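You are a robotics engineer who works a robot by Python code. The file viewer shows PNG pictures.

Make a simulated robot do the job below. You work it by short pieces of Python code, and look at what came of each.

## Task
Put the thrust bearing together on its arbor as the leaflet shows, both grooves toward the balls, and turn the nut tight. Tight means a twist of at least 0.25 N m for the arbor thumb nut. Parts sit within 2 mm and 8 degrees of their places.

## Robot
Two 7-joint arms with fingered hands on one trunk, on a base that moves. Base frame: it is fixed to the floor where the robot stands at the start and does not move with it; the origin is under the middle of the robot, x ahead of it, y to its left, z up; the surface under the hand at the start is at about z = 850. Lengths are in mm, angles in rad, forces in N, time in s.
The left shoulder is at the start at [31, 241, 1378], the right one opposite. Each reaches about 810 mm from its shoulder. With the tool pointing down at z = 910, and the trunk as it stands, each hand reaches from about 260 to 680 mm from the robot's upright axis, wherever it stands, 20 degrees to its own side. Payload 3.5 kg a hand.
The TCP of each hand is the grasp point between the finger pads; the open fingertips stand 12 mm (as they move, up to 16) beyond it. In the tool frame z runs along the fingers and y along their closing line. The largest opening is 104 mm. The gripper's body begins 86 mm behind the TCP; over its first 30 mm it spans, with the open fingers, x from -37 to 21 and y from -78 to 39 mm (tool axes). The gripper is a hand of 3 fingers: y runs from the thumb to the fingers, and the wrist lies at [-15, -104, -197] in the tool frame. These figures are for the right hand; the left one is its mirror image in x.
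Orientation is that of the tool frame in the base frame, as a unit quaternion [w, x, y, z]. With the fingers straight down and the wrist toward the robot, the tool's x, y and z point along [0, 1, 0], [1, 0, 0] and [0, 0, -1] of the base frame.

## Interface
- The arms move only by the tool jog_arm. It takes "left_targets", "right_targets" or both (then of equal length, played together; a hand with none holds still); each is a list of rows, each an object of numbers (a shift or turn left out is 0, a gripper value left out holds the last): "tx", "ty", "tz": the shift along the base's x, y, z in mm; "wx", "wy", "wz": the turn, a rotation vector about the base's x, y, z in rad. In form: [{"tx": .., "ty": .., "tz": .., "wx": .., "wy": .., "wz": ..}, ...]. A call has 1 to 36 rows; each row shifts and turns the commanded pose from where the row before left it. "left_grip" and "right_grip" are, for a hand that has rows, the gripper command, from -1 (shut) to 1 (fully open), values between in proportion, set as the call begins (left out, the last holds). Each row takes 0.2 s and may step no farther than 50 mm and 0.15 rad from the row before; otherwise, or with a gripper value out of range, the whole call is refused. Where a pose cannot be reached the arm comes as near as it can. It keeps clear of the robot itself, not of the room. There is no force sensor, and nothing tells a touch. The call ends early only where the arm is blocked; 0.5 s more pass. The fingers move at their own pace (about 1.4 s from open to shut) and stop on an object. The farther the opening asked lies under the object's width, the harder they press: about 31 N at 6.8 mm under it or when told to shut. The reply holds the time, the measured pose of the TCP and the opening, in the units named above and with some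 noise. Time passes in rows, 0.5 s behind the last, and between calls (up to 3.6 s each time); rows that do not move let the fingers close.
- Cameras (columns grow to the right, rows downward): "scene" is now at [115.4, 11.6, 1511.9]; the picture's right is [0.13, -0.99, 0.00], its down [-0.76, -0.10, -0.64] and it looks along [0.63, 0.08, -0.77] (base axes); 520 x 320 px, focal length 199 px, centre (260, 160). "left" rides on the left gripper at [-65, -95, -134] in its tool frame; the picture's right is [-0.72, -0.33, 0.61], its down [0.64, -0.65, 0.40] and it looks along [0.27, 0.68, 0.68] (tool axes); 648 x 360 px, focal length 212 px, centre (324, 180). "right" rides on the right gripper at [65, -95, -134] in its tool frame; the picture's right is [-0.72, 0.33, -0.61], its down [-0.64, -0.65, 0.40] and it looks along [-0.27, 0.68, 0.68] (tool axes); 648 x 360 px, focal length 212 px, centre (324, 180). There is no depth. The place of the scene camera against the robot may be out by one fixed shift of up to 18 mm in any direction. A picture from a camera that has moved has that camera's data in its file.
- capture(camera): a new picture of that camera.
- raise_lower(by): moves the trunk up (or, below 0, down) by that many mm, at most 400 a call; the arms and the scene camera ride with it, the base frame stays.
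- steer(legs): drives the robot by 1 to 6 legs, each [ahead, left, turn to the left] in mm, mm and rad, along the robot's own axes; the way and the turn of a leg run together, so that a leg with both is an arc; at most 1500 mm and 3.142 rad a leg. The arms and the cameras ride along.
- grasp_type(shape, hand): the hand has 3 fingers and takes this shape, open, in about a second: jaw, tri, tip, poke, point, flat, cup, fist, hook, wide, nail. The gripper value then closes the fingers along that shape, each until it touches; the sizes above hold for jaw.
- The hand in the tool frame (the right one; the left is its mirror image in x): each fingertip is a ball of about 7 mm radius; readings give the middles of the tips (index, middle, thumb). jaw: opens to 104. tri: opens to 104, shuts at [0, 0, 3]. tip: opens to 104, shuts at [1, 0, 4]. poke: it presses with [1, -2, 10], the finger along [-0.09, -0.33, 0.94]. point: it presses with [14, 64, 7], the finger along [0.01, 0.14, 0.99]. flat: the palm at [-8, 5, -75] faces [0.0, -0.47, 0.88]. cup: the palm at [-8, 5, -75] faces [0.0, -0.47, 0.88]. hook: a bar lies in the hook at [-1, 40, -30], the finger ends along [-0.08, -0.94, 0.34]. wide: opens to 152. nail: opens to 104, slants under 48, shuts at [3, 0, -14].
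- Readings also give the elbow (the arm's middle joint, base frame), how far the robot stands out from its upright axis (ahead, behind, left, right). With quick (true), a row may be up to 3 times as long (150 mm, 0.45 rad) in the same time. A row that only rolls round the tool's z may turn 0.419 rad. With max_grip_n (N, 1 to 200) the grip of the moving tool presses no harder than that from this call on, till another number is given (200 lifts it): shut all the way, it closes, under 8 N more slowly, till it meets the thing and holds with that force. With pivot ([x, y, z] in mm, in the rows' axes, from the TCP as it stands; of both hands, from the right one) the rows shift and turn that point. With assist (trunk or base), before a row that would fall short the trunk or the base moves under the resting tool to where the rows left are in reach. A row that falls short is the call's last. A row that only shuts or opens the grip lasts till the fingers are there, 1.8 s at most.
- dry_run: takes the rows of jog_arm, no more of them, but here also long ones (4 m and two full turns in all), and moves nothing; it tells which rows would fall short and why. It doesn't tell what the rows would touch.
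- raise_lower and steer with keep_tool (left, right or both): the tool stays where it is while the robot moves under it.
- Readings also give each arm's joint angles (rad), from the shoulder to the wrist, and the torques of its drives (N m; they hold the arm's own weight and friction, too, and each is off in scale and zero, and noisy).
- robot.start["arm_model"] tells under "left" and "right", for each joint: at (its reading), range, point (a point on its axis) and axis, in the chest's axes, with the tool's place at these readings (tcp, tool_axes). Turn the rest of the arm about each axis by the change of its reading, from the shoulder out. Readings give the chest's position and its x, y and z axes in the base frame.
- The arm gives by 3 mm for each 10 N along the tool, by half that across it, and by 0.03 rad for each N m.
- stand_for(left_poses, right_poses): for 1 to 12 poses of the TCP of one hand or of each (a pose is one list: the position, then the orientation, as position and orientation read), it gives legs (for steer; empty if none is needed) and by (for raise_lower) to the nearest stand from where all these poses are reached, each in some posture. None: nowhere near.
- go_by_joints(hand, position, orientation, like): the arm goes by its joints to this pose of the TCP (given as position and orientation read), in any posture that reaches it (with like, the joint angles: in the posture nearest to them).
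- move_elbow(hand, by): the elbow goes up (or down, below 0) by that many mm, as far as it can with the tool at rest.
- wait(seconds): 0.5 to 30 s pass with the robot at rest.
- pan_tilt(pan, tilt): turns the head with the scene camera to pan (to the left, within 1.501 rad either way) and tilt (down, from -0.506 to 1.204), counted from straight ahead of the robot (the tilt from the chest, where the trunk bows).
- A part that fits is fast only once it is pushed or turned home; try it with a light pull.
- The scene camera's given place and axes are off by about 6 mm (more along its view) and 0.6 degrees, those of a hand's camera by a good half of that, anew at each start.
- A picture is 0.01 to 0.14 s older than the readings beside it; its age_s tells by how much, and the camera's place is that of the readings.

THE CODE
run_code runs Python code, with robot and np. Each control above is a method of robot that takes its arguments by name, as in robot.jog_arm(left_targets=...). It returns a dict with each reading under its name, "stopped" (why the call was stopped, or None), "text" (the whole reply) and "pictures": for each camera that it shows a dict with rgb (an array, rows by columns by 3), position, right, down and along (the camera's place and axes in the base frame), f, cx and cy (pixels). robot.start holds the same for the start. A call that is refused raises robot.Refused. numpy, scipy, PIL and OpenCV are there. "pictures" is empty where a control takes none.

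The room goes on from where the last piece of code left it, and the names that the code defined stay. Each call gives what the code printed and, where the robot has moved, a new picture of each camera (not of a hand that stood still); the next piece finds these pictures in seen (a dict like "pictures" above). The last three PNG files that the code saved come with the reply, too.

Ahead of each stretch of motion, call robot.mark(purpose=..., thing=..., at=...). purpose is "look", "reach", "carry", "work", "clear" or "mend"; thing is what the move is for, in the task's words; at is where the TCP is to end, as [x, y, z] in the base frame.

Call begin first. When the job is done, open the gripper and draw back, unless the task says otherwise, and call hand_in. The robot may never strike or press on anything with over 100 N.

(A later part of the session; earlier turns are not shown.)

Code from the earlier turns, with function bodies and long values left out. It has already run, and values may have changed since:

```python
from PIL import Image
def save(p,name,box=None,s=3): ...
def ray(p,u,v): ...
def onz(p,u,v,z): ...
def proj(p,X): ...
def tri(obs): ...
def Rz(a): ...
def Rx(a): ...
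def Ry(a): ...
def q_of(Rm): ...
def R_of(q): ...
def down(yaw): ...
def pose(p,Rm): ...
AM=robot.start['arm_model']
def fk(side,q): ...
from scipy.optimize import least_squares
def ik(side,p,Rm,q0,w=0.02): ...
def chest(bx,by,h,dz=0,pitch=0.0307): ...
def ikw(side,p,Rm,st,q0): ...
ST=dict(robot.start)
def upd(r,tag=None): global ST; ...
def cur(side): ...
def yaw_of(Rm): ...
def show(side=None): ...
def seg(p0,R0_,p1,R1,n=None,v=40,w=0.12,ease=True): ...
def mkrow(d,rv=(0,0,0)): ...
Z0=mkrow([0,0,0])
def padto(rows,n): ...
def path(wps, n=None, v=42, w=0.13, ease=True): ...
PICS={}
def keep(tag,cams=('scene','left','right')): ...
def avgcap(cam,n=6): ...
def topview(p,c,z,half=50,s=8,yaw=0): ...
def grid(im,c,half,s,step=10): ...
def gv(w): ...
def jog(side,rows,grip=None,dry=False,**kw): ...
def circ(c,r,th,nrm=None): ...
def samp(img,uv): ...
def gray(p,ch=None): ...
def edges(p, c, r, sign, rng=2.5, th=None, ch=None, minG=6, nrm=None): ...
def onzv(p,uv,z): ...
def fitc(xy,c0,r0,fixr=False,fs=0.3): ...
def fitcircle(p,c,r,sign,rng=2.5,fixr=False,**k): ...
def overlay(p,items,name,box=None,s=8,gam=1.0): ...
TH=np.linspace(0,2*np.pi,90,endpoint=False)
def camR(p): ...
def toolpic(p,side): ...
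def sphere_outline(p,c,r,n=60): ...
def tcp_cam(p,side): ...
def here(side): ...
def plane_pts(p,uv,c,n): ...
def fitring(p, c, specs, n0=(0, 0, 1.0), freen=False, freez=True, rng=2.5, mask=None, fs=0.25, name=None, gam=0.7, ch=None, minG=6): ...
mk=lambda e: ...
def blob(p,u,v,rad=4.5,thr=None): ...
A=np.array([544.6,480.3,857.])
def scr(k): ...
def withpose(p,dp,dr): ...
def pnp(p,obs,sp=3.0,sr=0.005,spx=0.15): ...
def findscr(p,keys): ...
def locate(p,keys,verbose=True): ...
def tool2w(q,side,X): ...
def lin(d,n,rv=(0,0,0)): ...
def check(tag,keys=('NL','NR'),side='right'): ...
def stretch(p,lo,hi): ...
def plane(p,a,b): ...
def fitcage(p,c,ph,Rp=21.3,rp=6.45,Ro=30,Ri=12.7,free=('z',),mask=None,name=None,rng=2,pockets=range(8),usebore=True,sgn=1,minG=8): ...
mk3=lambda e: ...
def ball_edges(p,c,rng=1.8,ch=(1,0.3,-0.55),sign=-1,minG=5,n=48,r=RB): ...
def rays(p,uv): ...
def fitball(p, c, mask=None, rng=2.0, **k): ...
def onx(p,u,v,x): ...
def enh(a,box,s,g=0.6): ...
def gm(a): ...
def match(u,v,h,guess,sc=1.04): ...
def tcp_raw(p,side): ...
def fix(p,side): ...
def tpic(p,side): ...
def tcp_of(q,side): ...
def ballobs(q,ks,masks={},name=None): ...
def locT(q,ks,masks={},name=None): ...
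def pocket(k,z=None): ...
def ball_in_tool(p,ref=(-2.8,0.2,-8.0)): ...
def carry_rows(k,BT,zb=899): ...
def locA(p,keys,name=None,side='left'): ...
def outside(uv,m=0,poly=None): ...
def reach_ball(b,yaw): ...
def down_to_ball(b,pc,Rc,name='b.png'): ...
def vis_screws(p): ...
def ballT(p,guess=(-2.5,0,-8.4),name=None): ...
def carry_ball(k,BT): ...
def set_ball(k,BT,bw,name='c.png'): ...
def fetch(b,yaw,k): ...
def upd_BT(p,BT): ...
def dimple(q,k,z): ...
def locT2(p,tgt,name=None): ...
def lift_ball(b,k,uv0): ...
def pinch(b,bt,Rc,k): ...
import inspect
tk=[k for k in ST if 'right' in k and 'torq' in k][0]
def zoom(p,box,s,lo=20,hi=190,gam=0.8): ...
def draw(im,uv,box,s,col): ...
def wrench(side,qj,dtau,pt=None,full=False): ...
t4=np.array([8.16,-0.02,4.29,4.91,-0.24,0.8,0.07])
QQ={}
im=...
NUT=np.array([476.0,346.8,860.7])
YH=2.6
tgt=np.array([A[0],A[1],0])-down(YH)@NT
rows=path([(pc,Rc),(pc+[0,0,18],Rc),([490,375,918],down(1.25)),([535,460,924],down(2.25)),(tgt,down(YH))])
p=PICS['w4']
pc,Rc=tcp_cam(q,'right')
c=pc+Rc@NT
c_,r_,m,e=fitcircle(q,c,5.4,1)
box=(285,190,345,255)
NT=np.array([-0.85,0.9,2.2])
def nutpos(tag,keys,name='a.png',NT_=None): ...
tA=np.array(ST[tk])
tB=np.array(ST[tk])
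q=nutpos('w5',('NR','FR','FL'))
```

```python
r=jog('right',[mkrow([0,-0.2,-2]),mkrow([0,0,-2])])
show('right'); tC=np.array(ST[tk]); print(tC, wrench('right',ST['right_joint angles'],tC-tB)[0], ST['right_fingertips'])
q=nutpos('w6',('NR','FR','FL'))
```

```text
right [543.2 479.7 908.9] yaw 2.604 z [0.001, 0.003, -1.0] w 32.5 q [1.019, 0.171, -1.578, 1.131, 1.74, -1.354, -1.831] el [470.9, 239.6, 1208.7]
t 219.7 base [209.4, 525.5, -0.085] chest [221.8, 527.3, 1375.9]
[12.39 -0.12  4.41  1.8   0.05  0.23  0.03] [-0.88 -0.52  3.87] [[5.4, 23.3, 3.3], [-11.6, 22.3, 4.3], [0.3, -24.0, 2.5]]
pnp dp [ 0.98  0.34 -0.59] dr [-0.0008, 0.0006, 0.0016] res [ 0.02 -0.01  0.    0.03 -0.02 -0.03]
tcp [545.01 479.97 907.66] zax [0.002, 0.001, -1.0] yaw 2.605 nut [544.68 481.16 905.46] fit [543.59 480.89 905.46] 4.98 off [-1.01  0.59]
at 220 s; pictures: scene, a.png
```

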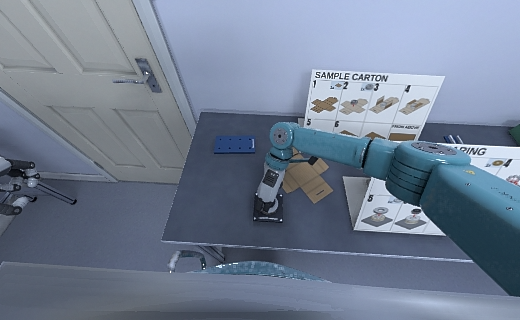

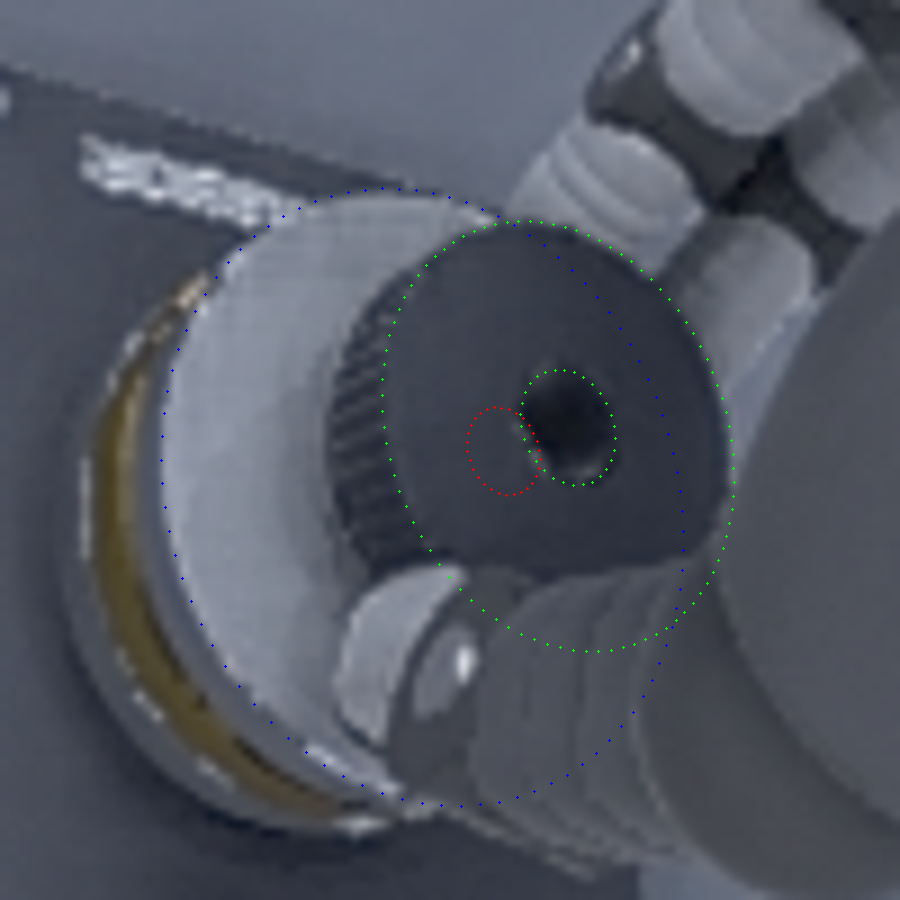

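```python
PV=np.array([-0.9,-0.1,0])
YC=2.604
def turnrows(y0,y1,dz,n=None,w=0.145,pv=None,ease=True):
    pv=PV if pv is None else pv
    n=n or int(np.ceil(abs(y1-y0)/w))
    ys=np.linspace(y0,y1,n+1)
    return [mkrow(-(down(b)-down(a))@pv+[0,0,dz/n],[0,0,b-a]) for a,b in zip(ys[:-1],ys[1:])]
robot.mark(purpose="work",thing="screw the thumb nut onto the stud",at=[544,480,906])
rows=turnrows(YC,0.85,-0.6); YC=0.85
r=jog('right',rows); print(r['stopped'])
show('right'); tD=np.array(ST[tk]); print(tD, wrench('right',ST['right_joint angles'],tD-t4,full=True)[0], ST['right_fingertips'])
q=nutpos('w7',('NL','NR'))
```

```text
None
right [545.4 479.8 908.4] yaw 0.850 z [-0.001, -0.004, -1.0] w 30.2 q [0.592, 0.531, -1.328, 1.866, 0.428, -0.904, 0.408] el [360.7, 143.5, 1146.9]
t 222.8 base [209.4, 525.6, -0.085] chest [222.3, 527.1, 1376.2]
[6.62 0.06 3.55 4.89 0.29 0.79 0.17] [ 1.74  0.66  1.41 -0.41 -0.1  -0.1 ] [[6.7, 23.1, 4.0], [-11.5, 20.7, 4.2], [0.5, -25.9, 3.2]]
pnp dp [ 2.43 -0.75 -0.87] dr [-0.0006, -0.0011, -0.0006] res [ 0.    0.01 -0.   -0.01]
tcp [544.6  479.86 908.53] zax [-0.001, -0.006, -1.0] yaw 0.847 nut [545.83 479.95 906.33] fit [545.62 480.28 906.33] 5.76 off [ 1.02 -0.02]
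at 223 s; pictures: scene, right, a.png
```

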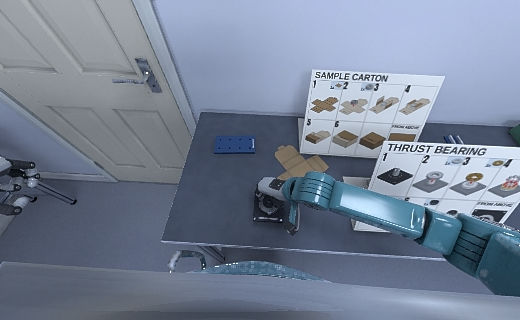

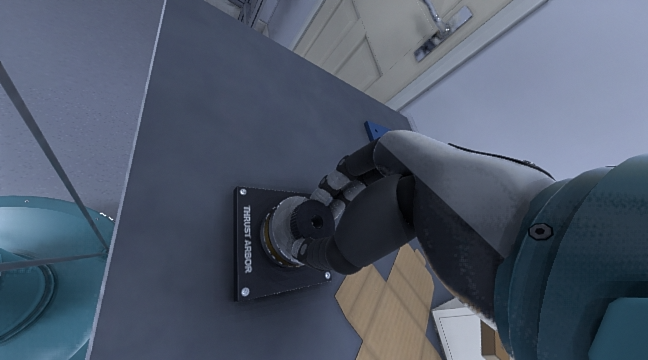

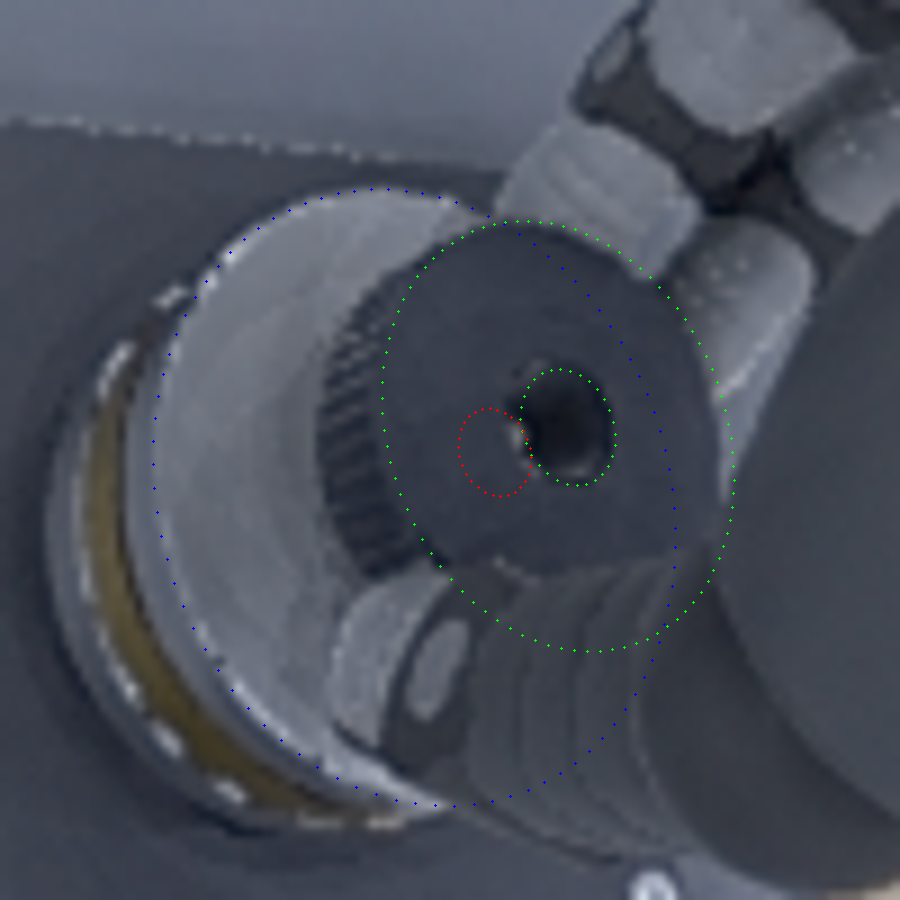

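```python
rows=turnrows(YC,-0.55,-0.3,pv=np.array([-0.6,-0.1,0])); 
t=jog('right',rows,dry=True)
if t.startswith('every'):
    r=jog('right',rows); YC=-0.55; print(r['stopped'])
    show('right'); tE=np.array(ST[tk]); print(tE, ST['right_fingertips'], ST["right joints allow a turn about the tool's z of"])
    PICS['w8']=avgcap('right',3); p=PICS['w8']
    print({k:np.round(proj(p,scr(k))) for k in('NL','FL','FR','NR')})
    save(p,'a.png',box=(210,150,400,320),s=6)
else: print(t)
```

```text
every row is in reach
None
right [543.4 480.1 908.3] yaw -0.551 z [0.002, -0.003, -1.0] w 30.1 q [0.222, 0.052, -1.068, 1.717, -0.463, -1.716, 1.445] el [293.6, 288.7, 1081.0]
t 225.2 base [209.4, 525.5, -0.085] chest [221.9, 527.0, 1375.9]
[ 6.13 -5.84  0.89  5.22 -0.37  1.1   0.32] [[6.7, 23.1, 4.0], [-11.5, 20.7, 4.2], [-0.1, -24.9, 2.9]] [0.175, -4.887]
{'NL': array([235., 281.]), 'FL': array([250., 185.]), 'FR': array([319., 204.]), 'NR': array([321., 282.])}
at 225 s; pictures: scene, right, a.png
```

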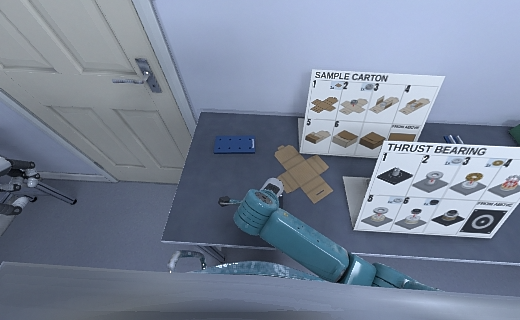

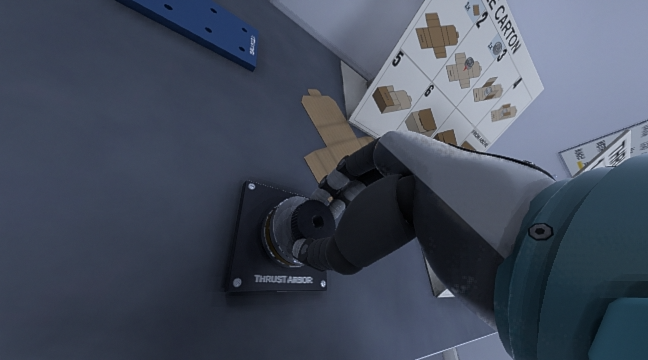

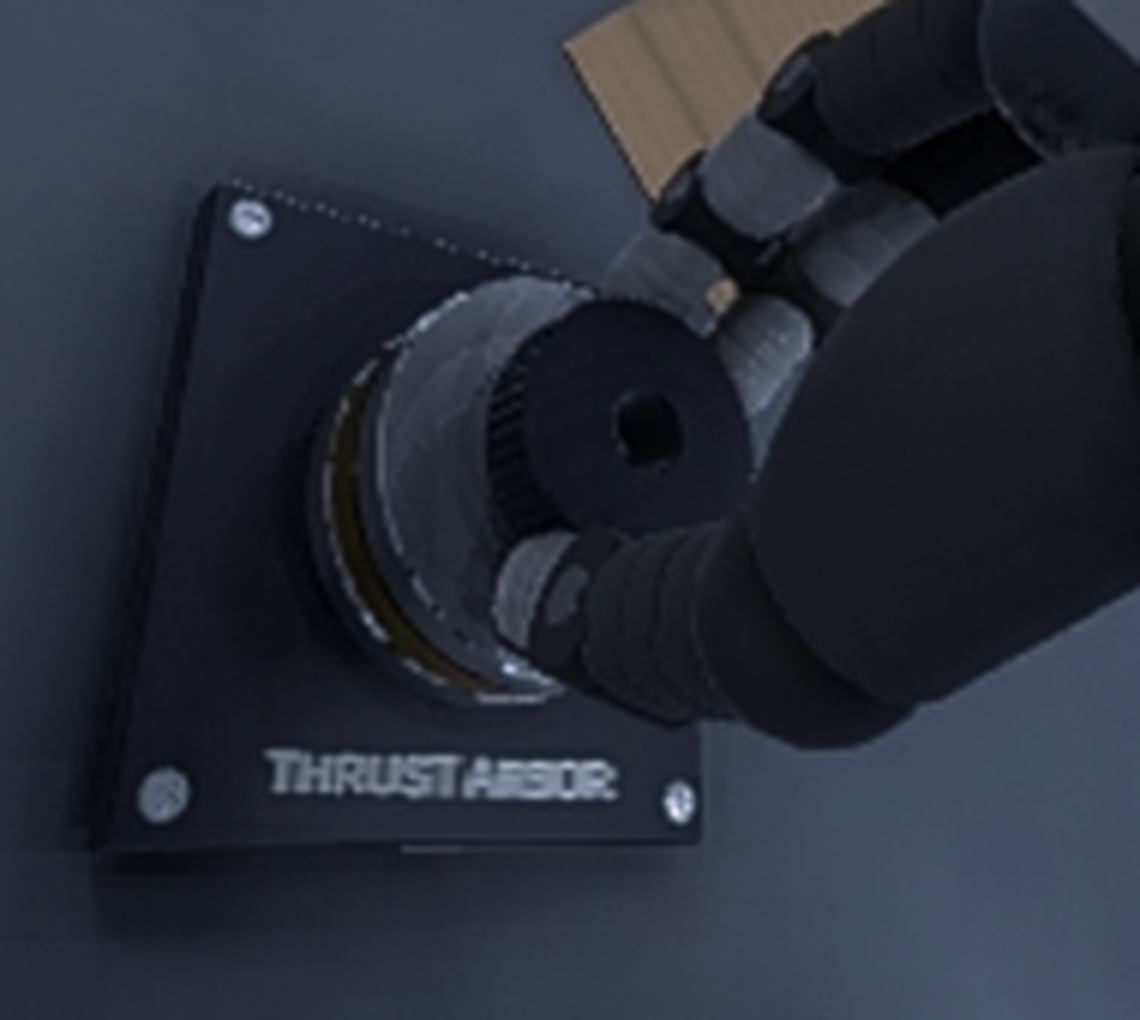

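```python
q=nutpos('w8',('NL','FL','NR'))
def holepx(p,guess=(318,222.5)):
    # centre of the nut's top face in the picture from its silhouette, in tool frame at z=2.2
    tp=toolpic(p,'right')
    th=np.linspace(0,2*np.pi,120,endpoint=False)
    e=edges(tp,NT,19.8,1,2.5,th=th)
    return e
box=(285,190,345,255)
Image.fromarray(np.hstack([zoom(PICS[k],box,8,0,110) for k in('w6','w7','w8')])).save('b.png')
print(wrench('right',ST['right_joint angles'],tE,full=True))
```

```text
pnp dp [ 0.89  0.88 -0.87] dr [0.0038, -0.0027, 0.0021] res [ 0.04  0.05  0.01 -0.05 -0.06 -0.01]
tcp [544.1  480.55 907.73] zax [0.001, -0.002, -1.0] yaw -0.549 nut [544.43 479.35 905.53] fit [544.6  478.86 905.53] 5.51 off [ 0.   -1.44]
(array([ -5.92,  -4.66, -16.17,  -0.35,  -1.76,   0.27]), array([ 0.44,  0.24, -0.49, -0.  ,  0.06, -0.03,  0.05]))
at 225 s; pictures: a.png, b.png
```

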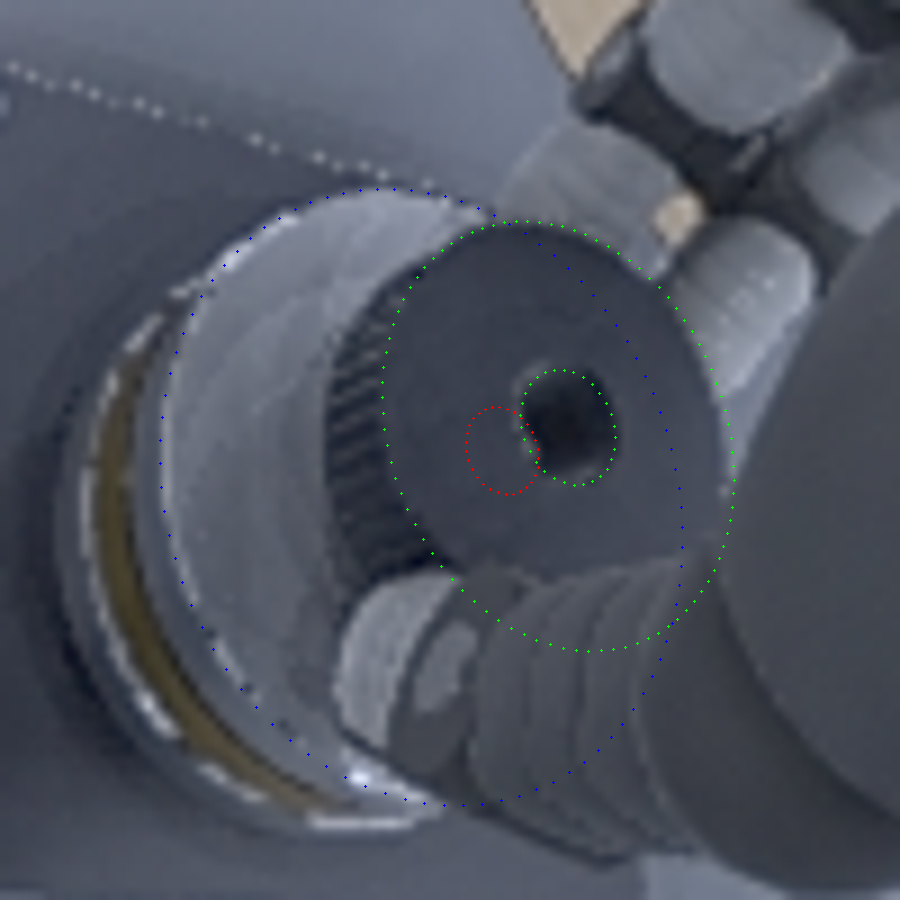

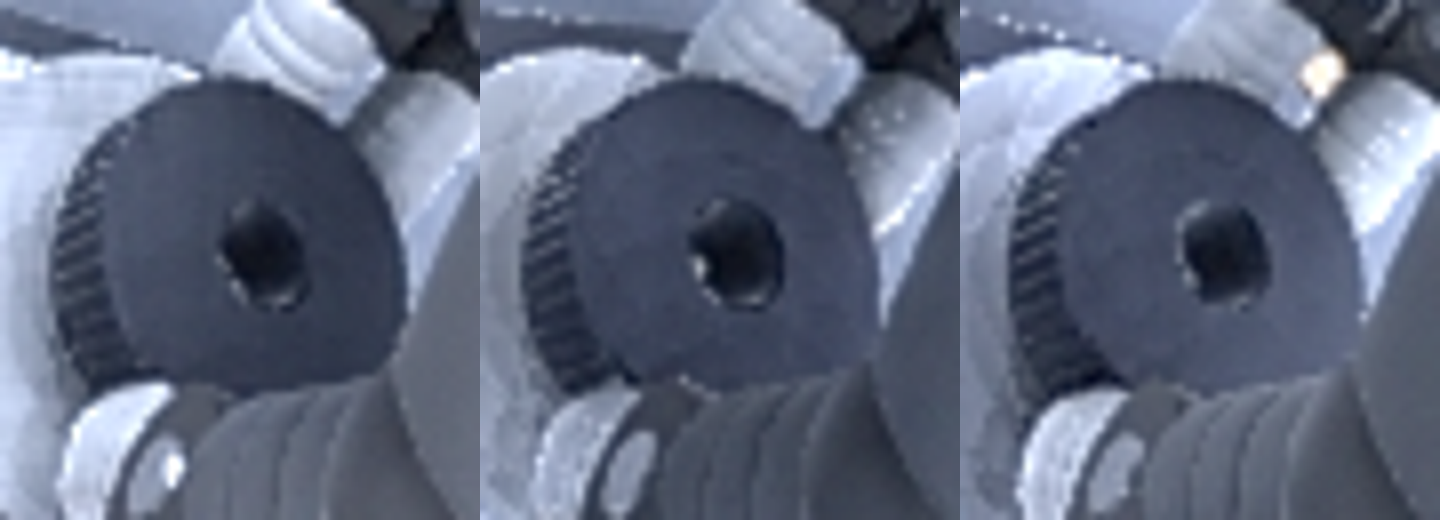

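```python
CMD=np.array([544.0,480.8,906.6]); AX=np.array([543.6,479.9])
YH=3.0; YL=-0.55
def roll(y0,y1,w=0.3,dz=0):
    n=int(np.ceil(abs(y1-y0)/w*1.15)); t=np.linspace(0,1,n+1); s=0.3*(3*t**2-2*t**3)+0.7*t
    return [mkrow([0,0,dz*(b-a)],[0,0,(y1-y0)*(b-a)]) for a,b in zip(s[:-1],s[1:])]
robot.mark(purpose="work",thing="regrip the thumb nut for the next turn",at=[544,480,908])
rows=[mkrow([-0.2,-0.4,0.8]),mkrow([-0.2,-0.5,0.4]),Z0]+roll(YC,YH)
t=jog('right',rows,dry=True); print(len(rows))
if t.startswith('every'):
    r=jog('right',rows,grip=gv(56)); YC=YH; CMD+=[-0.4,-0.9,1.2]; print(r['stopped'])
    show('right'); tO=np.array(ST[tk]); print(tO, ST['right_fingertips'])
    PICS['x1']=avgcap('right',3); p=PICS['x1']
    print({k:np.round(proj(p,scr(k))) for k in('NL','FL','FR','NR')})
    save(p,'a.png',box=(210,150,400,320),s=6)
else: print(t)
```

```text
every row is in reach
17
None
right [543. 479. 911.] yaw 3.002 z [-0.002, 0.006, -1.0] w 56.5 q [1.084, 0.024, -1.695, 0.969, 1.768, -1.515, -2.168] el [482.5, 284.1, 1221.1]
t 230.1 base [209.4, 525.5, -0.085] chest [222.2, 527.6, 1375.9]
[13.19 -1.79  4.4   1.18  0.36 -0.47  0.04] [[6.1, 34.7, 5.5], [-10.9, 34.9, 4.1], [-0.4, -35.7, 3.5]]
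{'NL': array([328., 225.]), 'FL': array([304., 301.]), 'FR': array([222., 256.]), 'NR': array([270., 182.])}
at 230 s; pictures: scene, right, a.png
```

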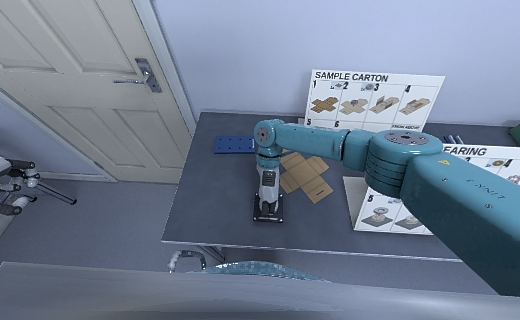

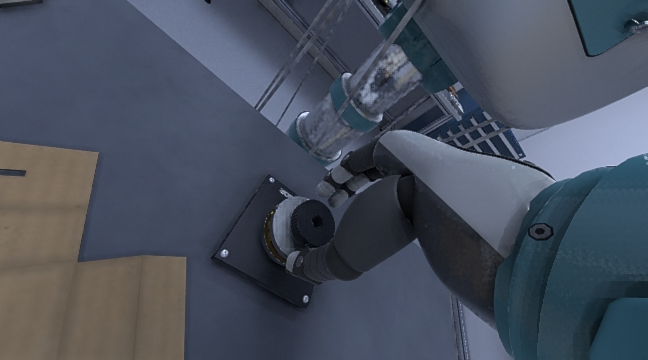

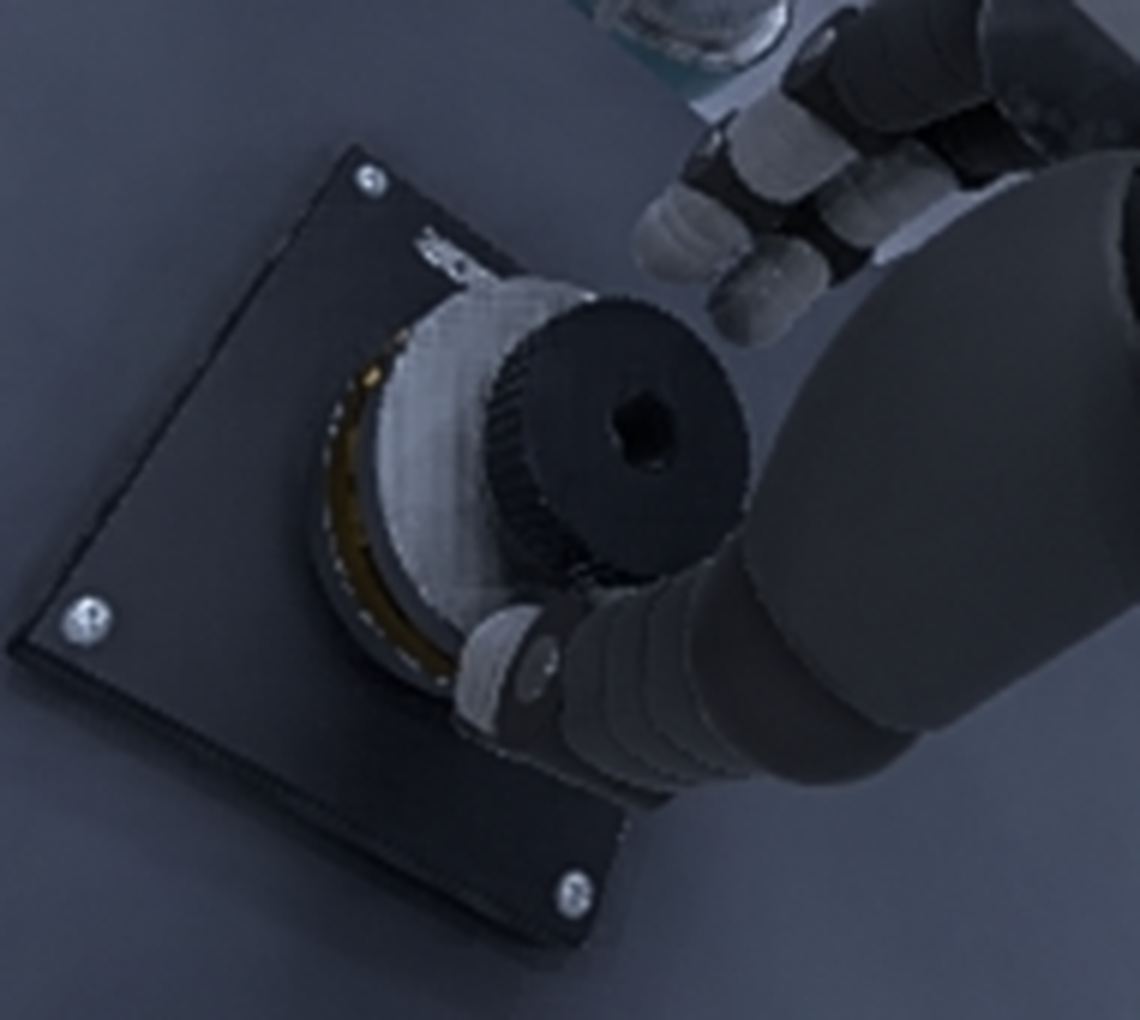

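```python
def nutz(q,z0,name=None,verbose=True,free=False):
    # top rim on the far side from the camera, nut taken as on the axis
    d=A[:2]-q['position'][:2]; a0=np.arctan2(d[1],d[0])
    th=a0+np.linspace(-0.9,1.75,50)
    c=np.array([A[0],A[1],z0]); side=np.array([-np.sin(a0),np.cos(a0),0])
    x=np.array([z0,0.])
    for it in range(3):
        cc=np.array([A[0],A[1],x[0]])+x[1]*side
        e=edges(q,cc,19.8,1,3.0 if it==0 else 1.5,th=th,minG=3)
        def f(a):
            cc=np.array([A[0],A[1],a[0]])+a[1]*side
            return np.linalg.norm(onzv(q,e,a[0])[:,:2]-cc[:2],axis=1)-19.8
        s=least_squares(f,x,loss='soft_l1',f_scale=0.2); x=s.x
    cc=np.array([A[0],A[1],x[0]])+x[1]*side
    if name: overlay(q,[(proj(q,circ(cc,19.8,TH)),(0,255,0)),(proj(q,circ(cc,5.4,TH[::3])),(0,255,0)),(e,(255,0,0)),(proj(q,circ([A[0],A[1],886.3],30.3,TH)),(0,0,255))],name,box=(255,175,355,275),s=9,gam=0.6)
    if verbose: print('nut top z %.2f side %.2f res %.2f n %d'%(x[0],x[1],np.median(abs(s.fun)),len(e)))
    return x[0]
for k,ks in (('w6',('NR','FR','FL')),('w7',('NL','NR')),('w8',('NL','FL','NR')),('x1',('NR','FR','FL'))):
    q=locate(PICS[k],ks); print(k,tcp_cam(q,'right')[0]); nutz(q,906.5,'a.png')
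```

```text
pnp dp [ 0.98  0.34 -0.59] dr [-0.0008, 0.0006, 0.0016] res [ 0.02 -0.01  0.    0.03 -0.02 -0.03]
w6 [545.01 479.97 907.66]
nut top z 906.15 side -0.05 res 0.18 n 49
pnp dp [ 2.43 -0.75 -0.87] dr [-0.0006, -0.0011, -0.0006] res [ 0.    0.01 -0.   -0.01]
w7 [544.6  479.86 908.53]
nut top z 906.29 side -0.05 res 0.23 n 45
pnp dp [ 0.89  0.88 -0.87] dr [0.0038, -0.0027, 0.0021] res [ 0.04  0.05  0.01 -0.05 -0.06 -0.01]
w8 [544.1  480.55 907.73]
nut top z 905.77 side -0.11 res 0.14 n 45
pnp dp [ 0.89 -0.46 -2.13] dr [0.0008, -0.0044, 0.0004] res [-0.06  0.03  0.02 -0.05  0.03  0.03]
x1 [545.45 480.2  907.9 ]
nut top z 905.03 side -0.02 res 0.09 n 50
at 230 s; pictures: a.png
```

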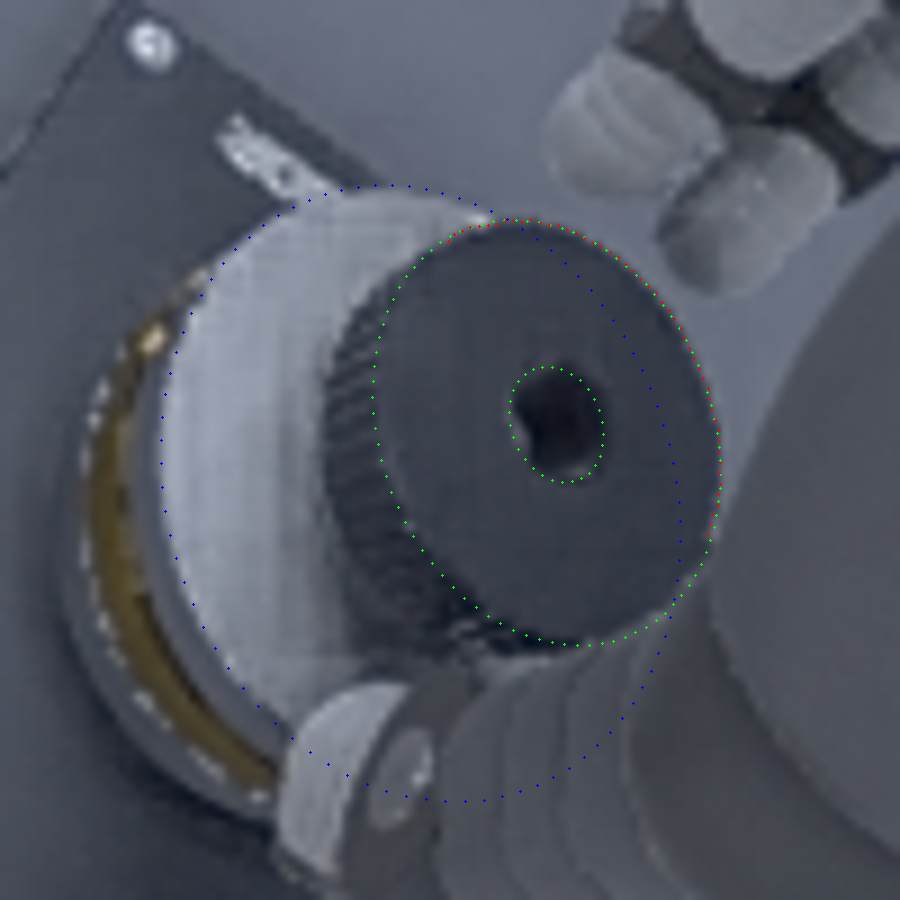

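```python
robot.mark(purpose="work",thing="screw the thumb nut down",at=[544,480,906])
rows=[Z0,Z0,mkrow([0,0,-0.6])]+roll(YH,YL,w=0.2,dz=-1.0); print(len(rows))
r=jog('right',rows,grip=-1,max_grip_n=15); YC=YL; CMD+=[0,0,-1.6]; print(r['stopped'])
show('right'); print(ST[tk], ST['right_fingertips'])
q=check('x2',('NL','FL','NR')); print(tcp_cam(q,'right')[0]); nutz(q,905,'a.png')
```

```text
24
None
right [544.1 479.3 907.4] yaw -0.556 z [0.003, 0.004, -1.0] w 31.9 q [0.243, 0.07, -1.091, 1.721, -0.435, -1.723, 1.48] el [299.2, 282.4, 1084.2]
t 236.3 base [209.4, 525.5, -0.085] chest [221.9, 527.2, 1376.0]
[5.75, -4.12, 1.77, 4.99, -0.37, 0.4, 0.15] [[6.0, 21.6, 3.8], [-10.8, 21.2, 3.5], [-0.3, -25.7, 2.8]]
pnp dp [ 0.37  1.43 -0.73] dr [0.0005, -0.0013, 0.0026] res [-0.03  0.04  0.03  0.   -0.   -0.06]
[544.38 479.86 906.89]
nut top z 904.66 side -0.02 res 0.12 n 50
at 236 s; pictures: scene, right, a.png
```

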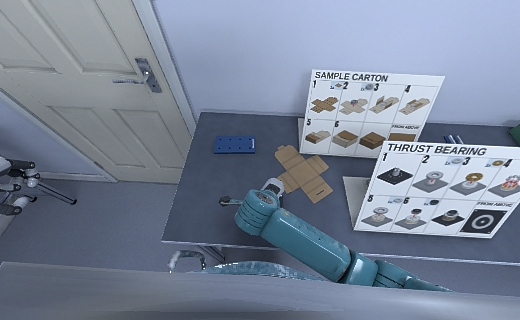

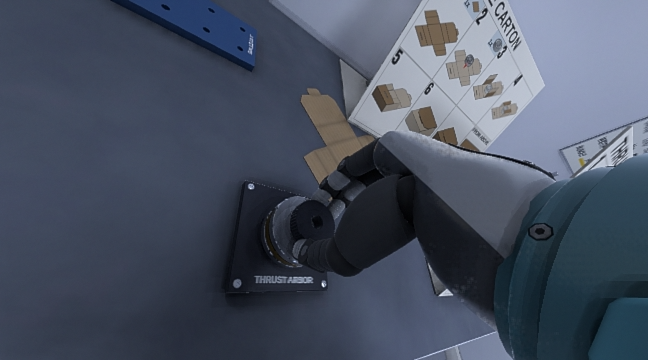

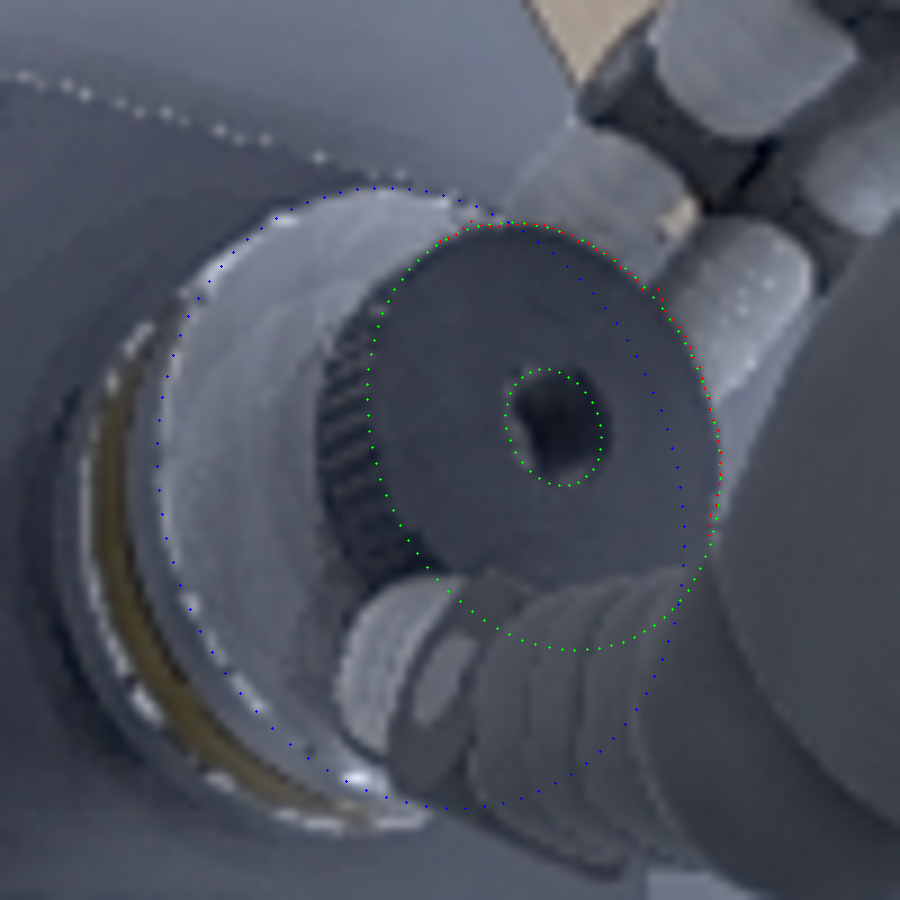

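```python
LOG=[]
def back(dz=0.0,y1=None):
    global YC,CMD
    y1=YH if y1 is None else y1
    robot.mark(purpose="work",thing="regrip the thumb nut for the next turn",at=[544,480,float(CMD[2]+dz)])
    r=jog('right',[mkrow([0,0,dz]),Z0]+roll(YC,y1),grip=gv(54)); YC=y1; CMD+=[0,0,dz]
    assert r['stopped'] is None, r['stopped']
def drive(dz=-0.95,y1=None,N=15,w=0.2,close=True):
    global YC,CMD
    y1=YL if y1 is None else y1
    robot.mark(purpose="work",thing="screw the thumb nut down",at=[544,480,float(CMD[2]+dz)])
    r=jog('right',([Z0,Z0,Z0] if close else [])+roll(YC,y1,w=w,dz=dz),grip=-1,max_grip_n=N); YC=y1; CMD+=[0,0,dz]
    assert r['stopped'] is None, r['stopped']
def meas(tag,z0,keys=('NL','FL','NR'),name='a.png'):
    PICS[tag]=avgcap('right',3); q=locate(PICS[tag],keys,verbose=False); pc,Rc=tcp_cam(q,'right')
    z=nutz(q,z0,name); print(tag,'tcp',pc,'cmd',CMD,'yaw %.4f %.4f'%(yaw_of(Rc),yaw_of(cur('right')[1])),'w',ST['right_grip_width'],'tau',ST[tk],'q',ST['right_joint angles'])
    LOG.append((tag,z,pc,ST[tk],ST['right_joint angles'])); return z
z=904.66
for i in range(3):
    back(0.4 if i==0 else 0); drive(); zn=meas('x%d'%(3+i),z-0.9)
    if z-zn<0.4: print('little advance'); z=zn; break
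    z=zn
```

```text
nut top z 903.90 side -0.21 res 0.12 n 48
x3 tcp [543.77 480.27 905.79] cmd [543.6  479.9  905.65] yaw -0.5517 -0.5531 w 31.9 tau [7.31, -4.39, 1.85, 5.46, -0.78, 0.68, 0.2] q [0.278, 0.084, -1.129, 1.716, -0.393, -1.744, 1.511]
nut top z 903.27 side -0.15 res 0.17 n 50
x4 tcp [544.19 479.54 905.37] cmd [543.6 479.9 904.7] yaw -0.5525 -0.5541 w 31.3 tau [6.41, -4.9, 1.79, 5.39, -0.5, 0.51, 0.21] q [0.316, 0.099, -1.173, 1.71, -0.351, -1.756, 1.555]
nut top z 902.38 side -0.18 res 0.13 n 45
x5 tcp [544.06 481.34 904.73] cmd [543.6  479.9  903.75] yaw -0.5531 -0.5541 w 32.5 tau [7.95, -4.33, 2.62, 5.09, -1.02, 0.7, 0.26] q [0.353, 0.117, -1.218, 1.71, -0.311, -1.763, 1.607]
at 269 s; pictures: scene, a.png
```

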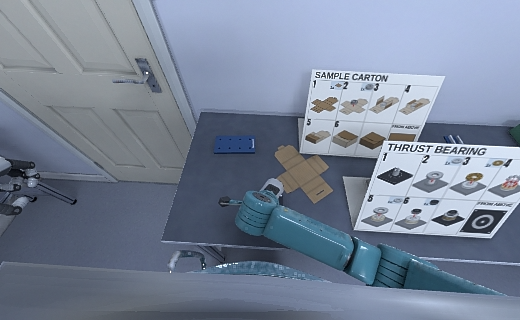

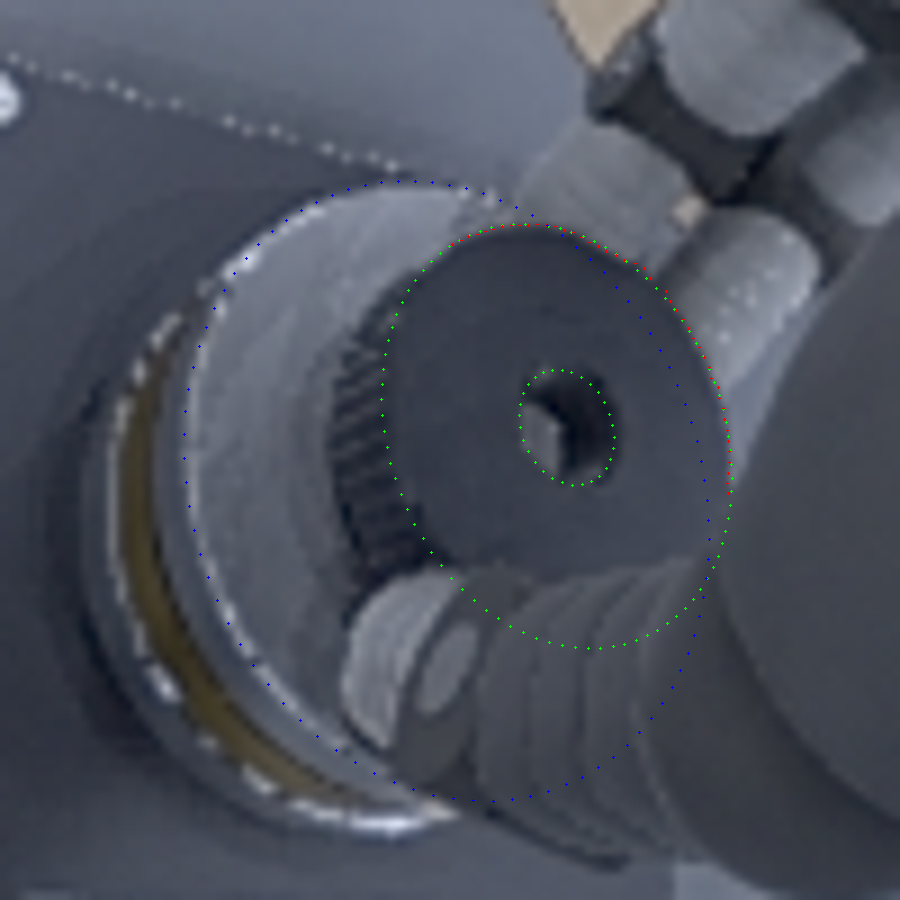

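```python
print(AM['right']['range'], ST["right joints allow a turn about the tool's z of"], ST['right_elbow'])
for i in range(4):
    back(0.2 if i==0 else 0); print('  open',ST['right_elbow'],ST['right_joint angles'],ST[tk])
    drive(dz=-0.85); zn=meas('x%d'%(6+i),z-0.85)
    if z-zn<0.3 or ST[tk][6]>0.45: print('little advance'); z=zn; break
    z=zn
```

```text
[[-1.15192, 2.96706], [-0.40143, 2.56563], [-2.56563, 2.56563], [0.03491, 2.51327], [-2.86234, 2.86234], [-2.00713, 2.00713], [-3.00197, 3.00197]] [0.524, -1.92] [327.2, 269.8, 1089.9]
  open [492.3, 290.8, 1239.9] [1.15, 0.002, -1.855, 0.956, 1.916, -1.428, -2.19] [13.86, -1.41, 4.08, 0.56, 0.25, -0.41, 0.06]
nut top z 901.35 side 0.09 res 0.15 n 49
x6 tcp [544.64 480.29 904.23] cmd [543.6 479.9 903.1] yaw -0.5455 -0.5514 w 31.7 tau [8.56, -4.05, 3.25, 5.28, -1.25, 0.63, 0.27] q [0.377, 0.127, -1.243, 1.71, -0.281, -1.766, 1.628]
  open [491.9, 288.7, 1240.4] [1.154, 0.003, -1.862, 0.958, 1.925, -1.421, -2.196] [13.72, -1.53, 3.9, 1.07, 0.28, -0.31, 0.08]
nut top z 900.55 side -0.05 res 0.20 n 49
x7 tcp [544.   480.47 904.28] cmd [543.6  479.9  902.25] yaw -0.5482 -0.5558 w 32.1 tau [8.45, -4.17, 3.3, 5.83, -1.03, 0.55, 0.21] q [0.389, 0.129, -1.258, 1.709, -0.269, -1.773, 1.646]
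  open [492.2, 287.0, 1236.1] [1.15, 0.003, -1.854, 0.953, 1.922, -1.428, -2.196] [13.16, -1.76, 4.08, 1.43, 0.24, -0.28, 0.05]
nut top z 900.10 side -0.09 res 0.17 n 48
x8 tcp [541.75 473.92 903.52] cmd [543.6 479.9 901.4] yaw -0.5624 -0.5647 w 28.3 tau [9.35, -9.54, 2.61, 7.28, -0.77, 2.96, 0.59] q [0.38, 0.136, -1.251, 1.717, -0.279, -1.785, 1.641]
little advance
at 301 s; pictures: scene, right, a.png
```

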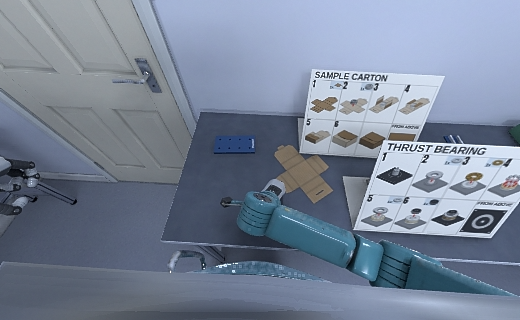

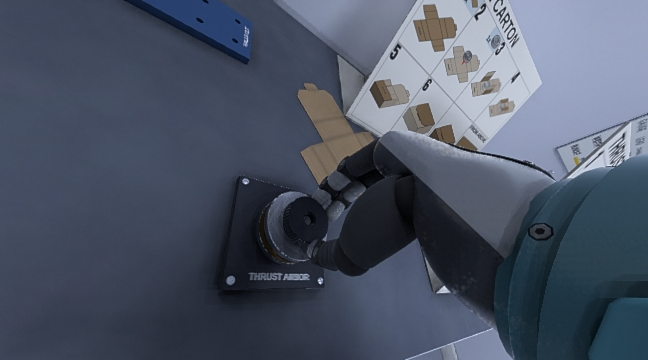

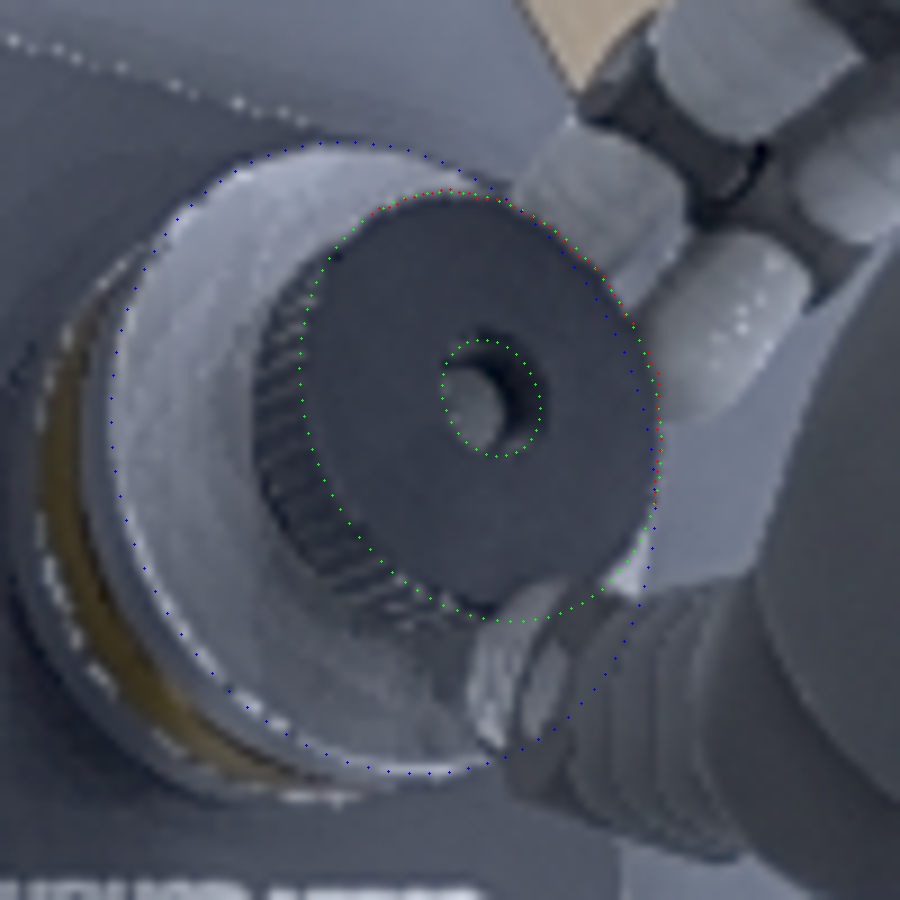

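```python
tfree=np.mean([l[3] for l in LOG if l[0] in('x6','x7')],0)
W,res=wrench('right',ST['right_joint angles'],np.array(ST[tk])-tfree,full=True); print(W,res)
q=locate(PICS['x8'],('NL','FL','NR')); pc,Rc=tcp_cam(q,'right'); print(pc,Rc[:,2])
arm=(pc-[A[0],A[1],pc[2]])/1000; print('twist about the stud',W[5]+np.cross(arm,W[:3])[2])
print(ST['right_fingertips']); show('right')
for l in LOG: print(l[0],wrench('right',l[4],np.array(l[3])-tfree,full=True)[0])
box=(255,180,345,275)
im=zoom(q,box,11,0,110)
for zz,rr,col in ((900.4,20,(0,255,0)),(890.4,20,(255,0,0)),(886.5,30.3,(0,0,255)),(886.5,15,(255,255,0))):
    draw(im,proj(q,circ([A[0],A[1],zz],rr,TH)),box,11,col)
Image.fromarray(im).save('a.png')
Image.fromarray(zoom(q,box,11,0,110)).save('b.png')
```

```text
[ -4.64 -11.64   2.41   0.31  -0.11   0.21] [-0.05 -0.02  0.05  0.   -0.01  0.   -0.01]
pnp dp [-0.39  0.35 -1.22] dr [0.001, -0.0013, 0.0014] res [-0.02  0.04  0.03 -0.   -0.02 -0.04]
[541.75 473.92 903.52] [ 0.   -0.01 -1.  ]
twist about the stud 0.2088162007251763
[[6.0, 22.2, 4.1], [-10.6, 16.6, 2.0], [-10.5, -20.2, 1.5]]
right [541.1 472.5 903.8] yaw -0.565 z [0.002, -0.008, -1.0] w 28.3 q [0.38, 0.136, -1.251, 1.717, -0.279, -1.785, 1.641] el [333.3, 260.9, 1094.4]
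t 300.8 base [209.4, 525.6, -0.085] chest [222.7, 525.1, 1375.3]
Traceback (most recent call last):
  File "code125", line 6, in <module>
    for l in LOG: print(l[0],wrench('right',l[4],np.array(l[3])-tfree,full=True)[0])
                                            ~^^^
IndexError: tuple index out of range
at 301 s; pictures: none, as the robot has not moved
```

```python
LOG=[l for l in LOG if len(l)==5 and isinstance(l[0],str) and l[0].startswith('x')]
for l in LOG: print(l[0],wrench('right',l[4],np.array(l[3])-tfree,full=True)[0])
PICS['x8']=avgcap('right',12); q=locate(PICS['x8'],('NL','FL','NR'))
box=(255,180,345,275)
im=zoom(q,box,11,0,110)
for zz,rr,col in ((900.4,20,(0,255,0)),(890.4,20,(255,0,0)),(886.5,30.3,(0,0,255)),(886.5,15,(255,255,0))):
    draw(im,proj(q,circ([A[0],A[1],zz],rr,TH)),box,11,col)
Image.fromarray(im).save('a.png')
Image.fromarray(zoom(q,box,11,0,110)).save('b.png')
ims=[]
for k in ('m4','m0','m1'):
    pp=QQ[k]; uv=proj(pp,NUT); u,v=int(uv[0]),int(uv[1]); hw=24 if k!='m1' else 40; s=480//(2*hw)
    box=(u-hw,v-hw+3,u+hw,v+hw+3); im=zoom(pp,box,s,0,90); im2=im.copy()
    for zz,rr,col in ((860.7,19.8,(0,255,0)),(851.7,19.8,(255,0,0)),(848.7,16,(255,255,0))):
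        draw(im2,proj(pp,circ([NUT[0],NUT[1],zz],rr,TH)),box,s,col)
    ims.append(np.vstack([im,im2]))
Image.fromarray(np.hstack(ims)).save('c.png')
```

```text
x3 [ 2.95 -1.4   1.57  0.13  0.49 -0.11]
x4 [ 3.8  -2.65  1.84  0.32  0.34  0.12]
x5 [ 0.07 -2.12  2.48  0.38  0.2   0.15]
x6 [-0.63 -0.69  1.07  0.19  0.1   0.09]
x7 [ 0.63  0.68 -1.07 -0.18 -0.1  -0.09]
x8 [ -4.64 -11.64   2.41   0.31  -0.11   0.21]
pnp dp [-0.39  0.35 -1.22] dr [0.001, -0.0013, 0.0014] res [-0.02  0.04  0.03 -0.   -0.02 -0.04]
at 301 s; pictures: a.png, b.png, c.png
```

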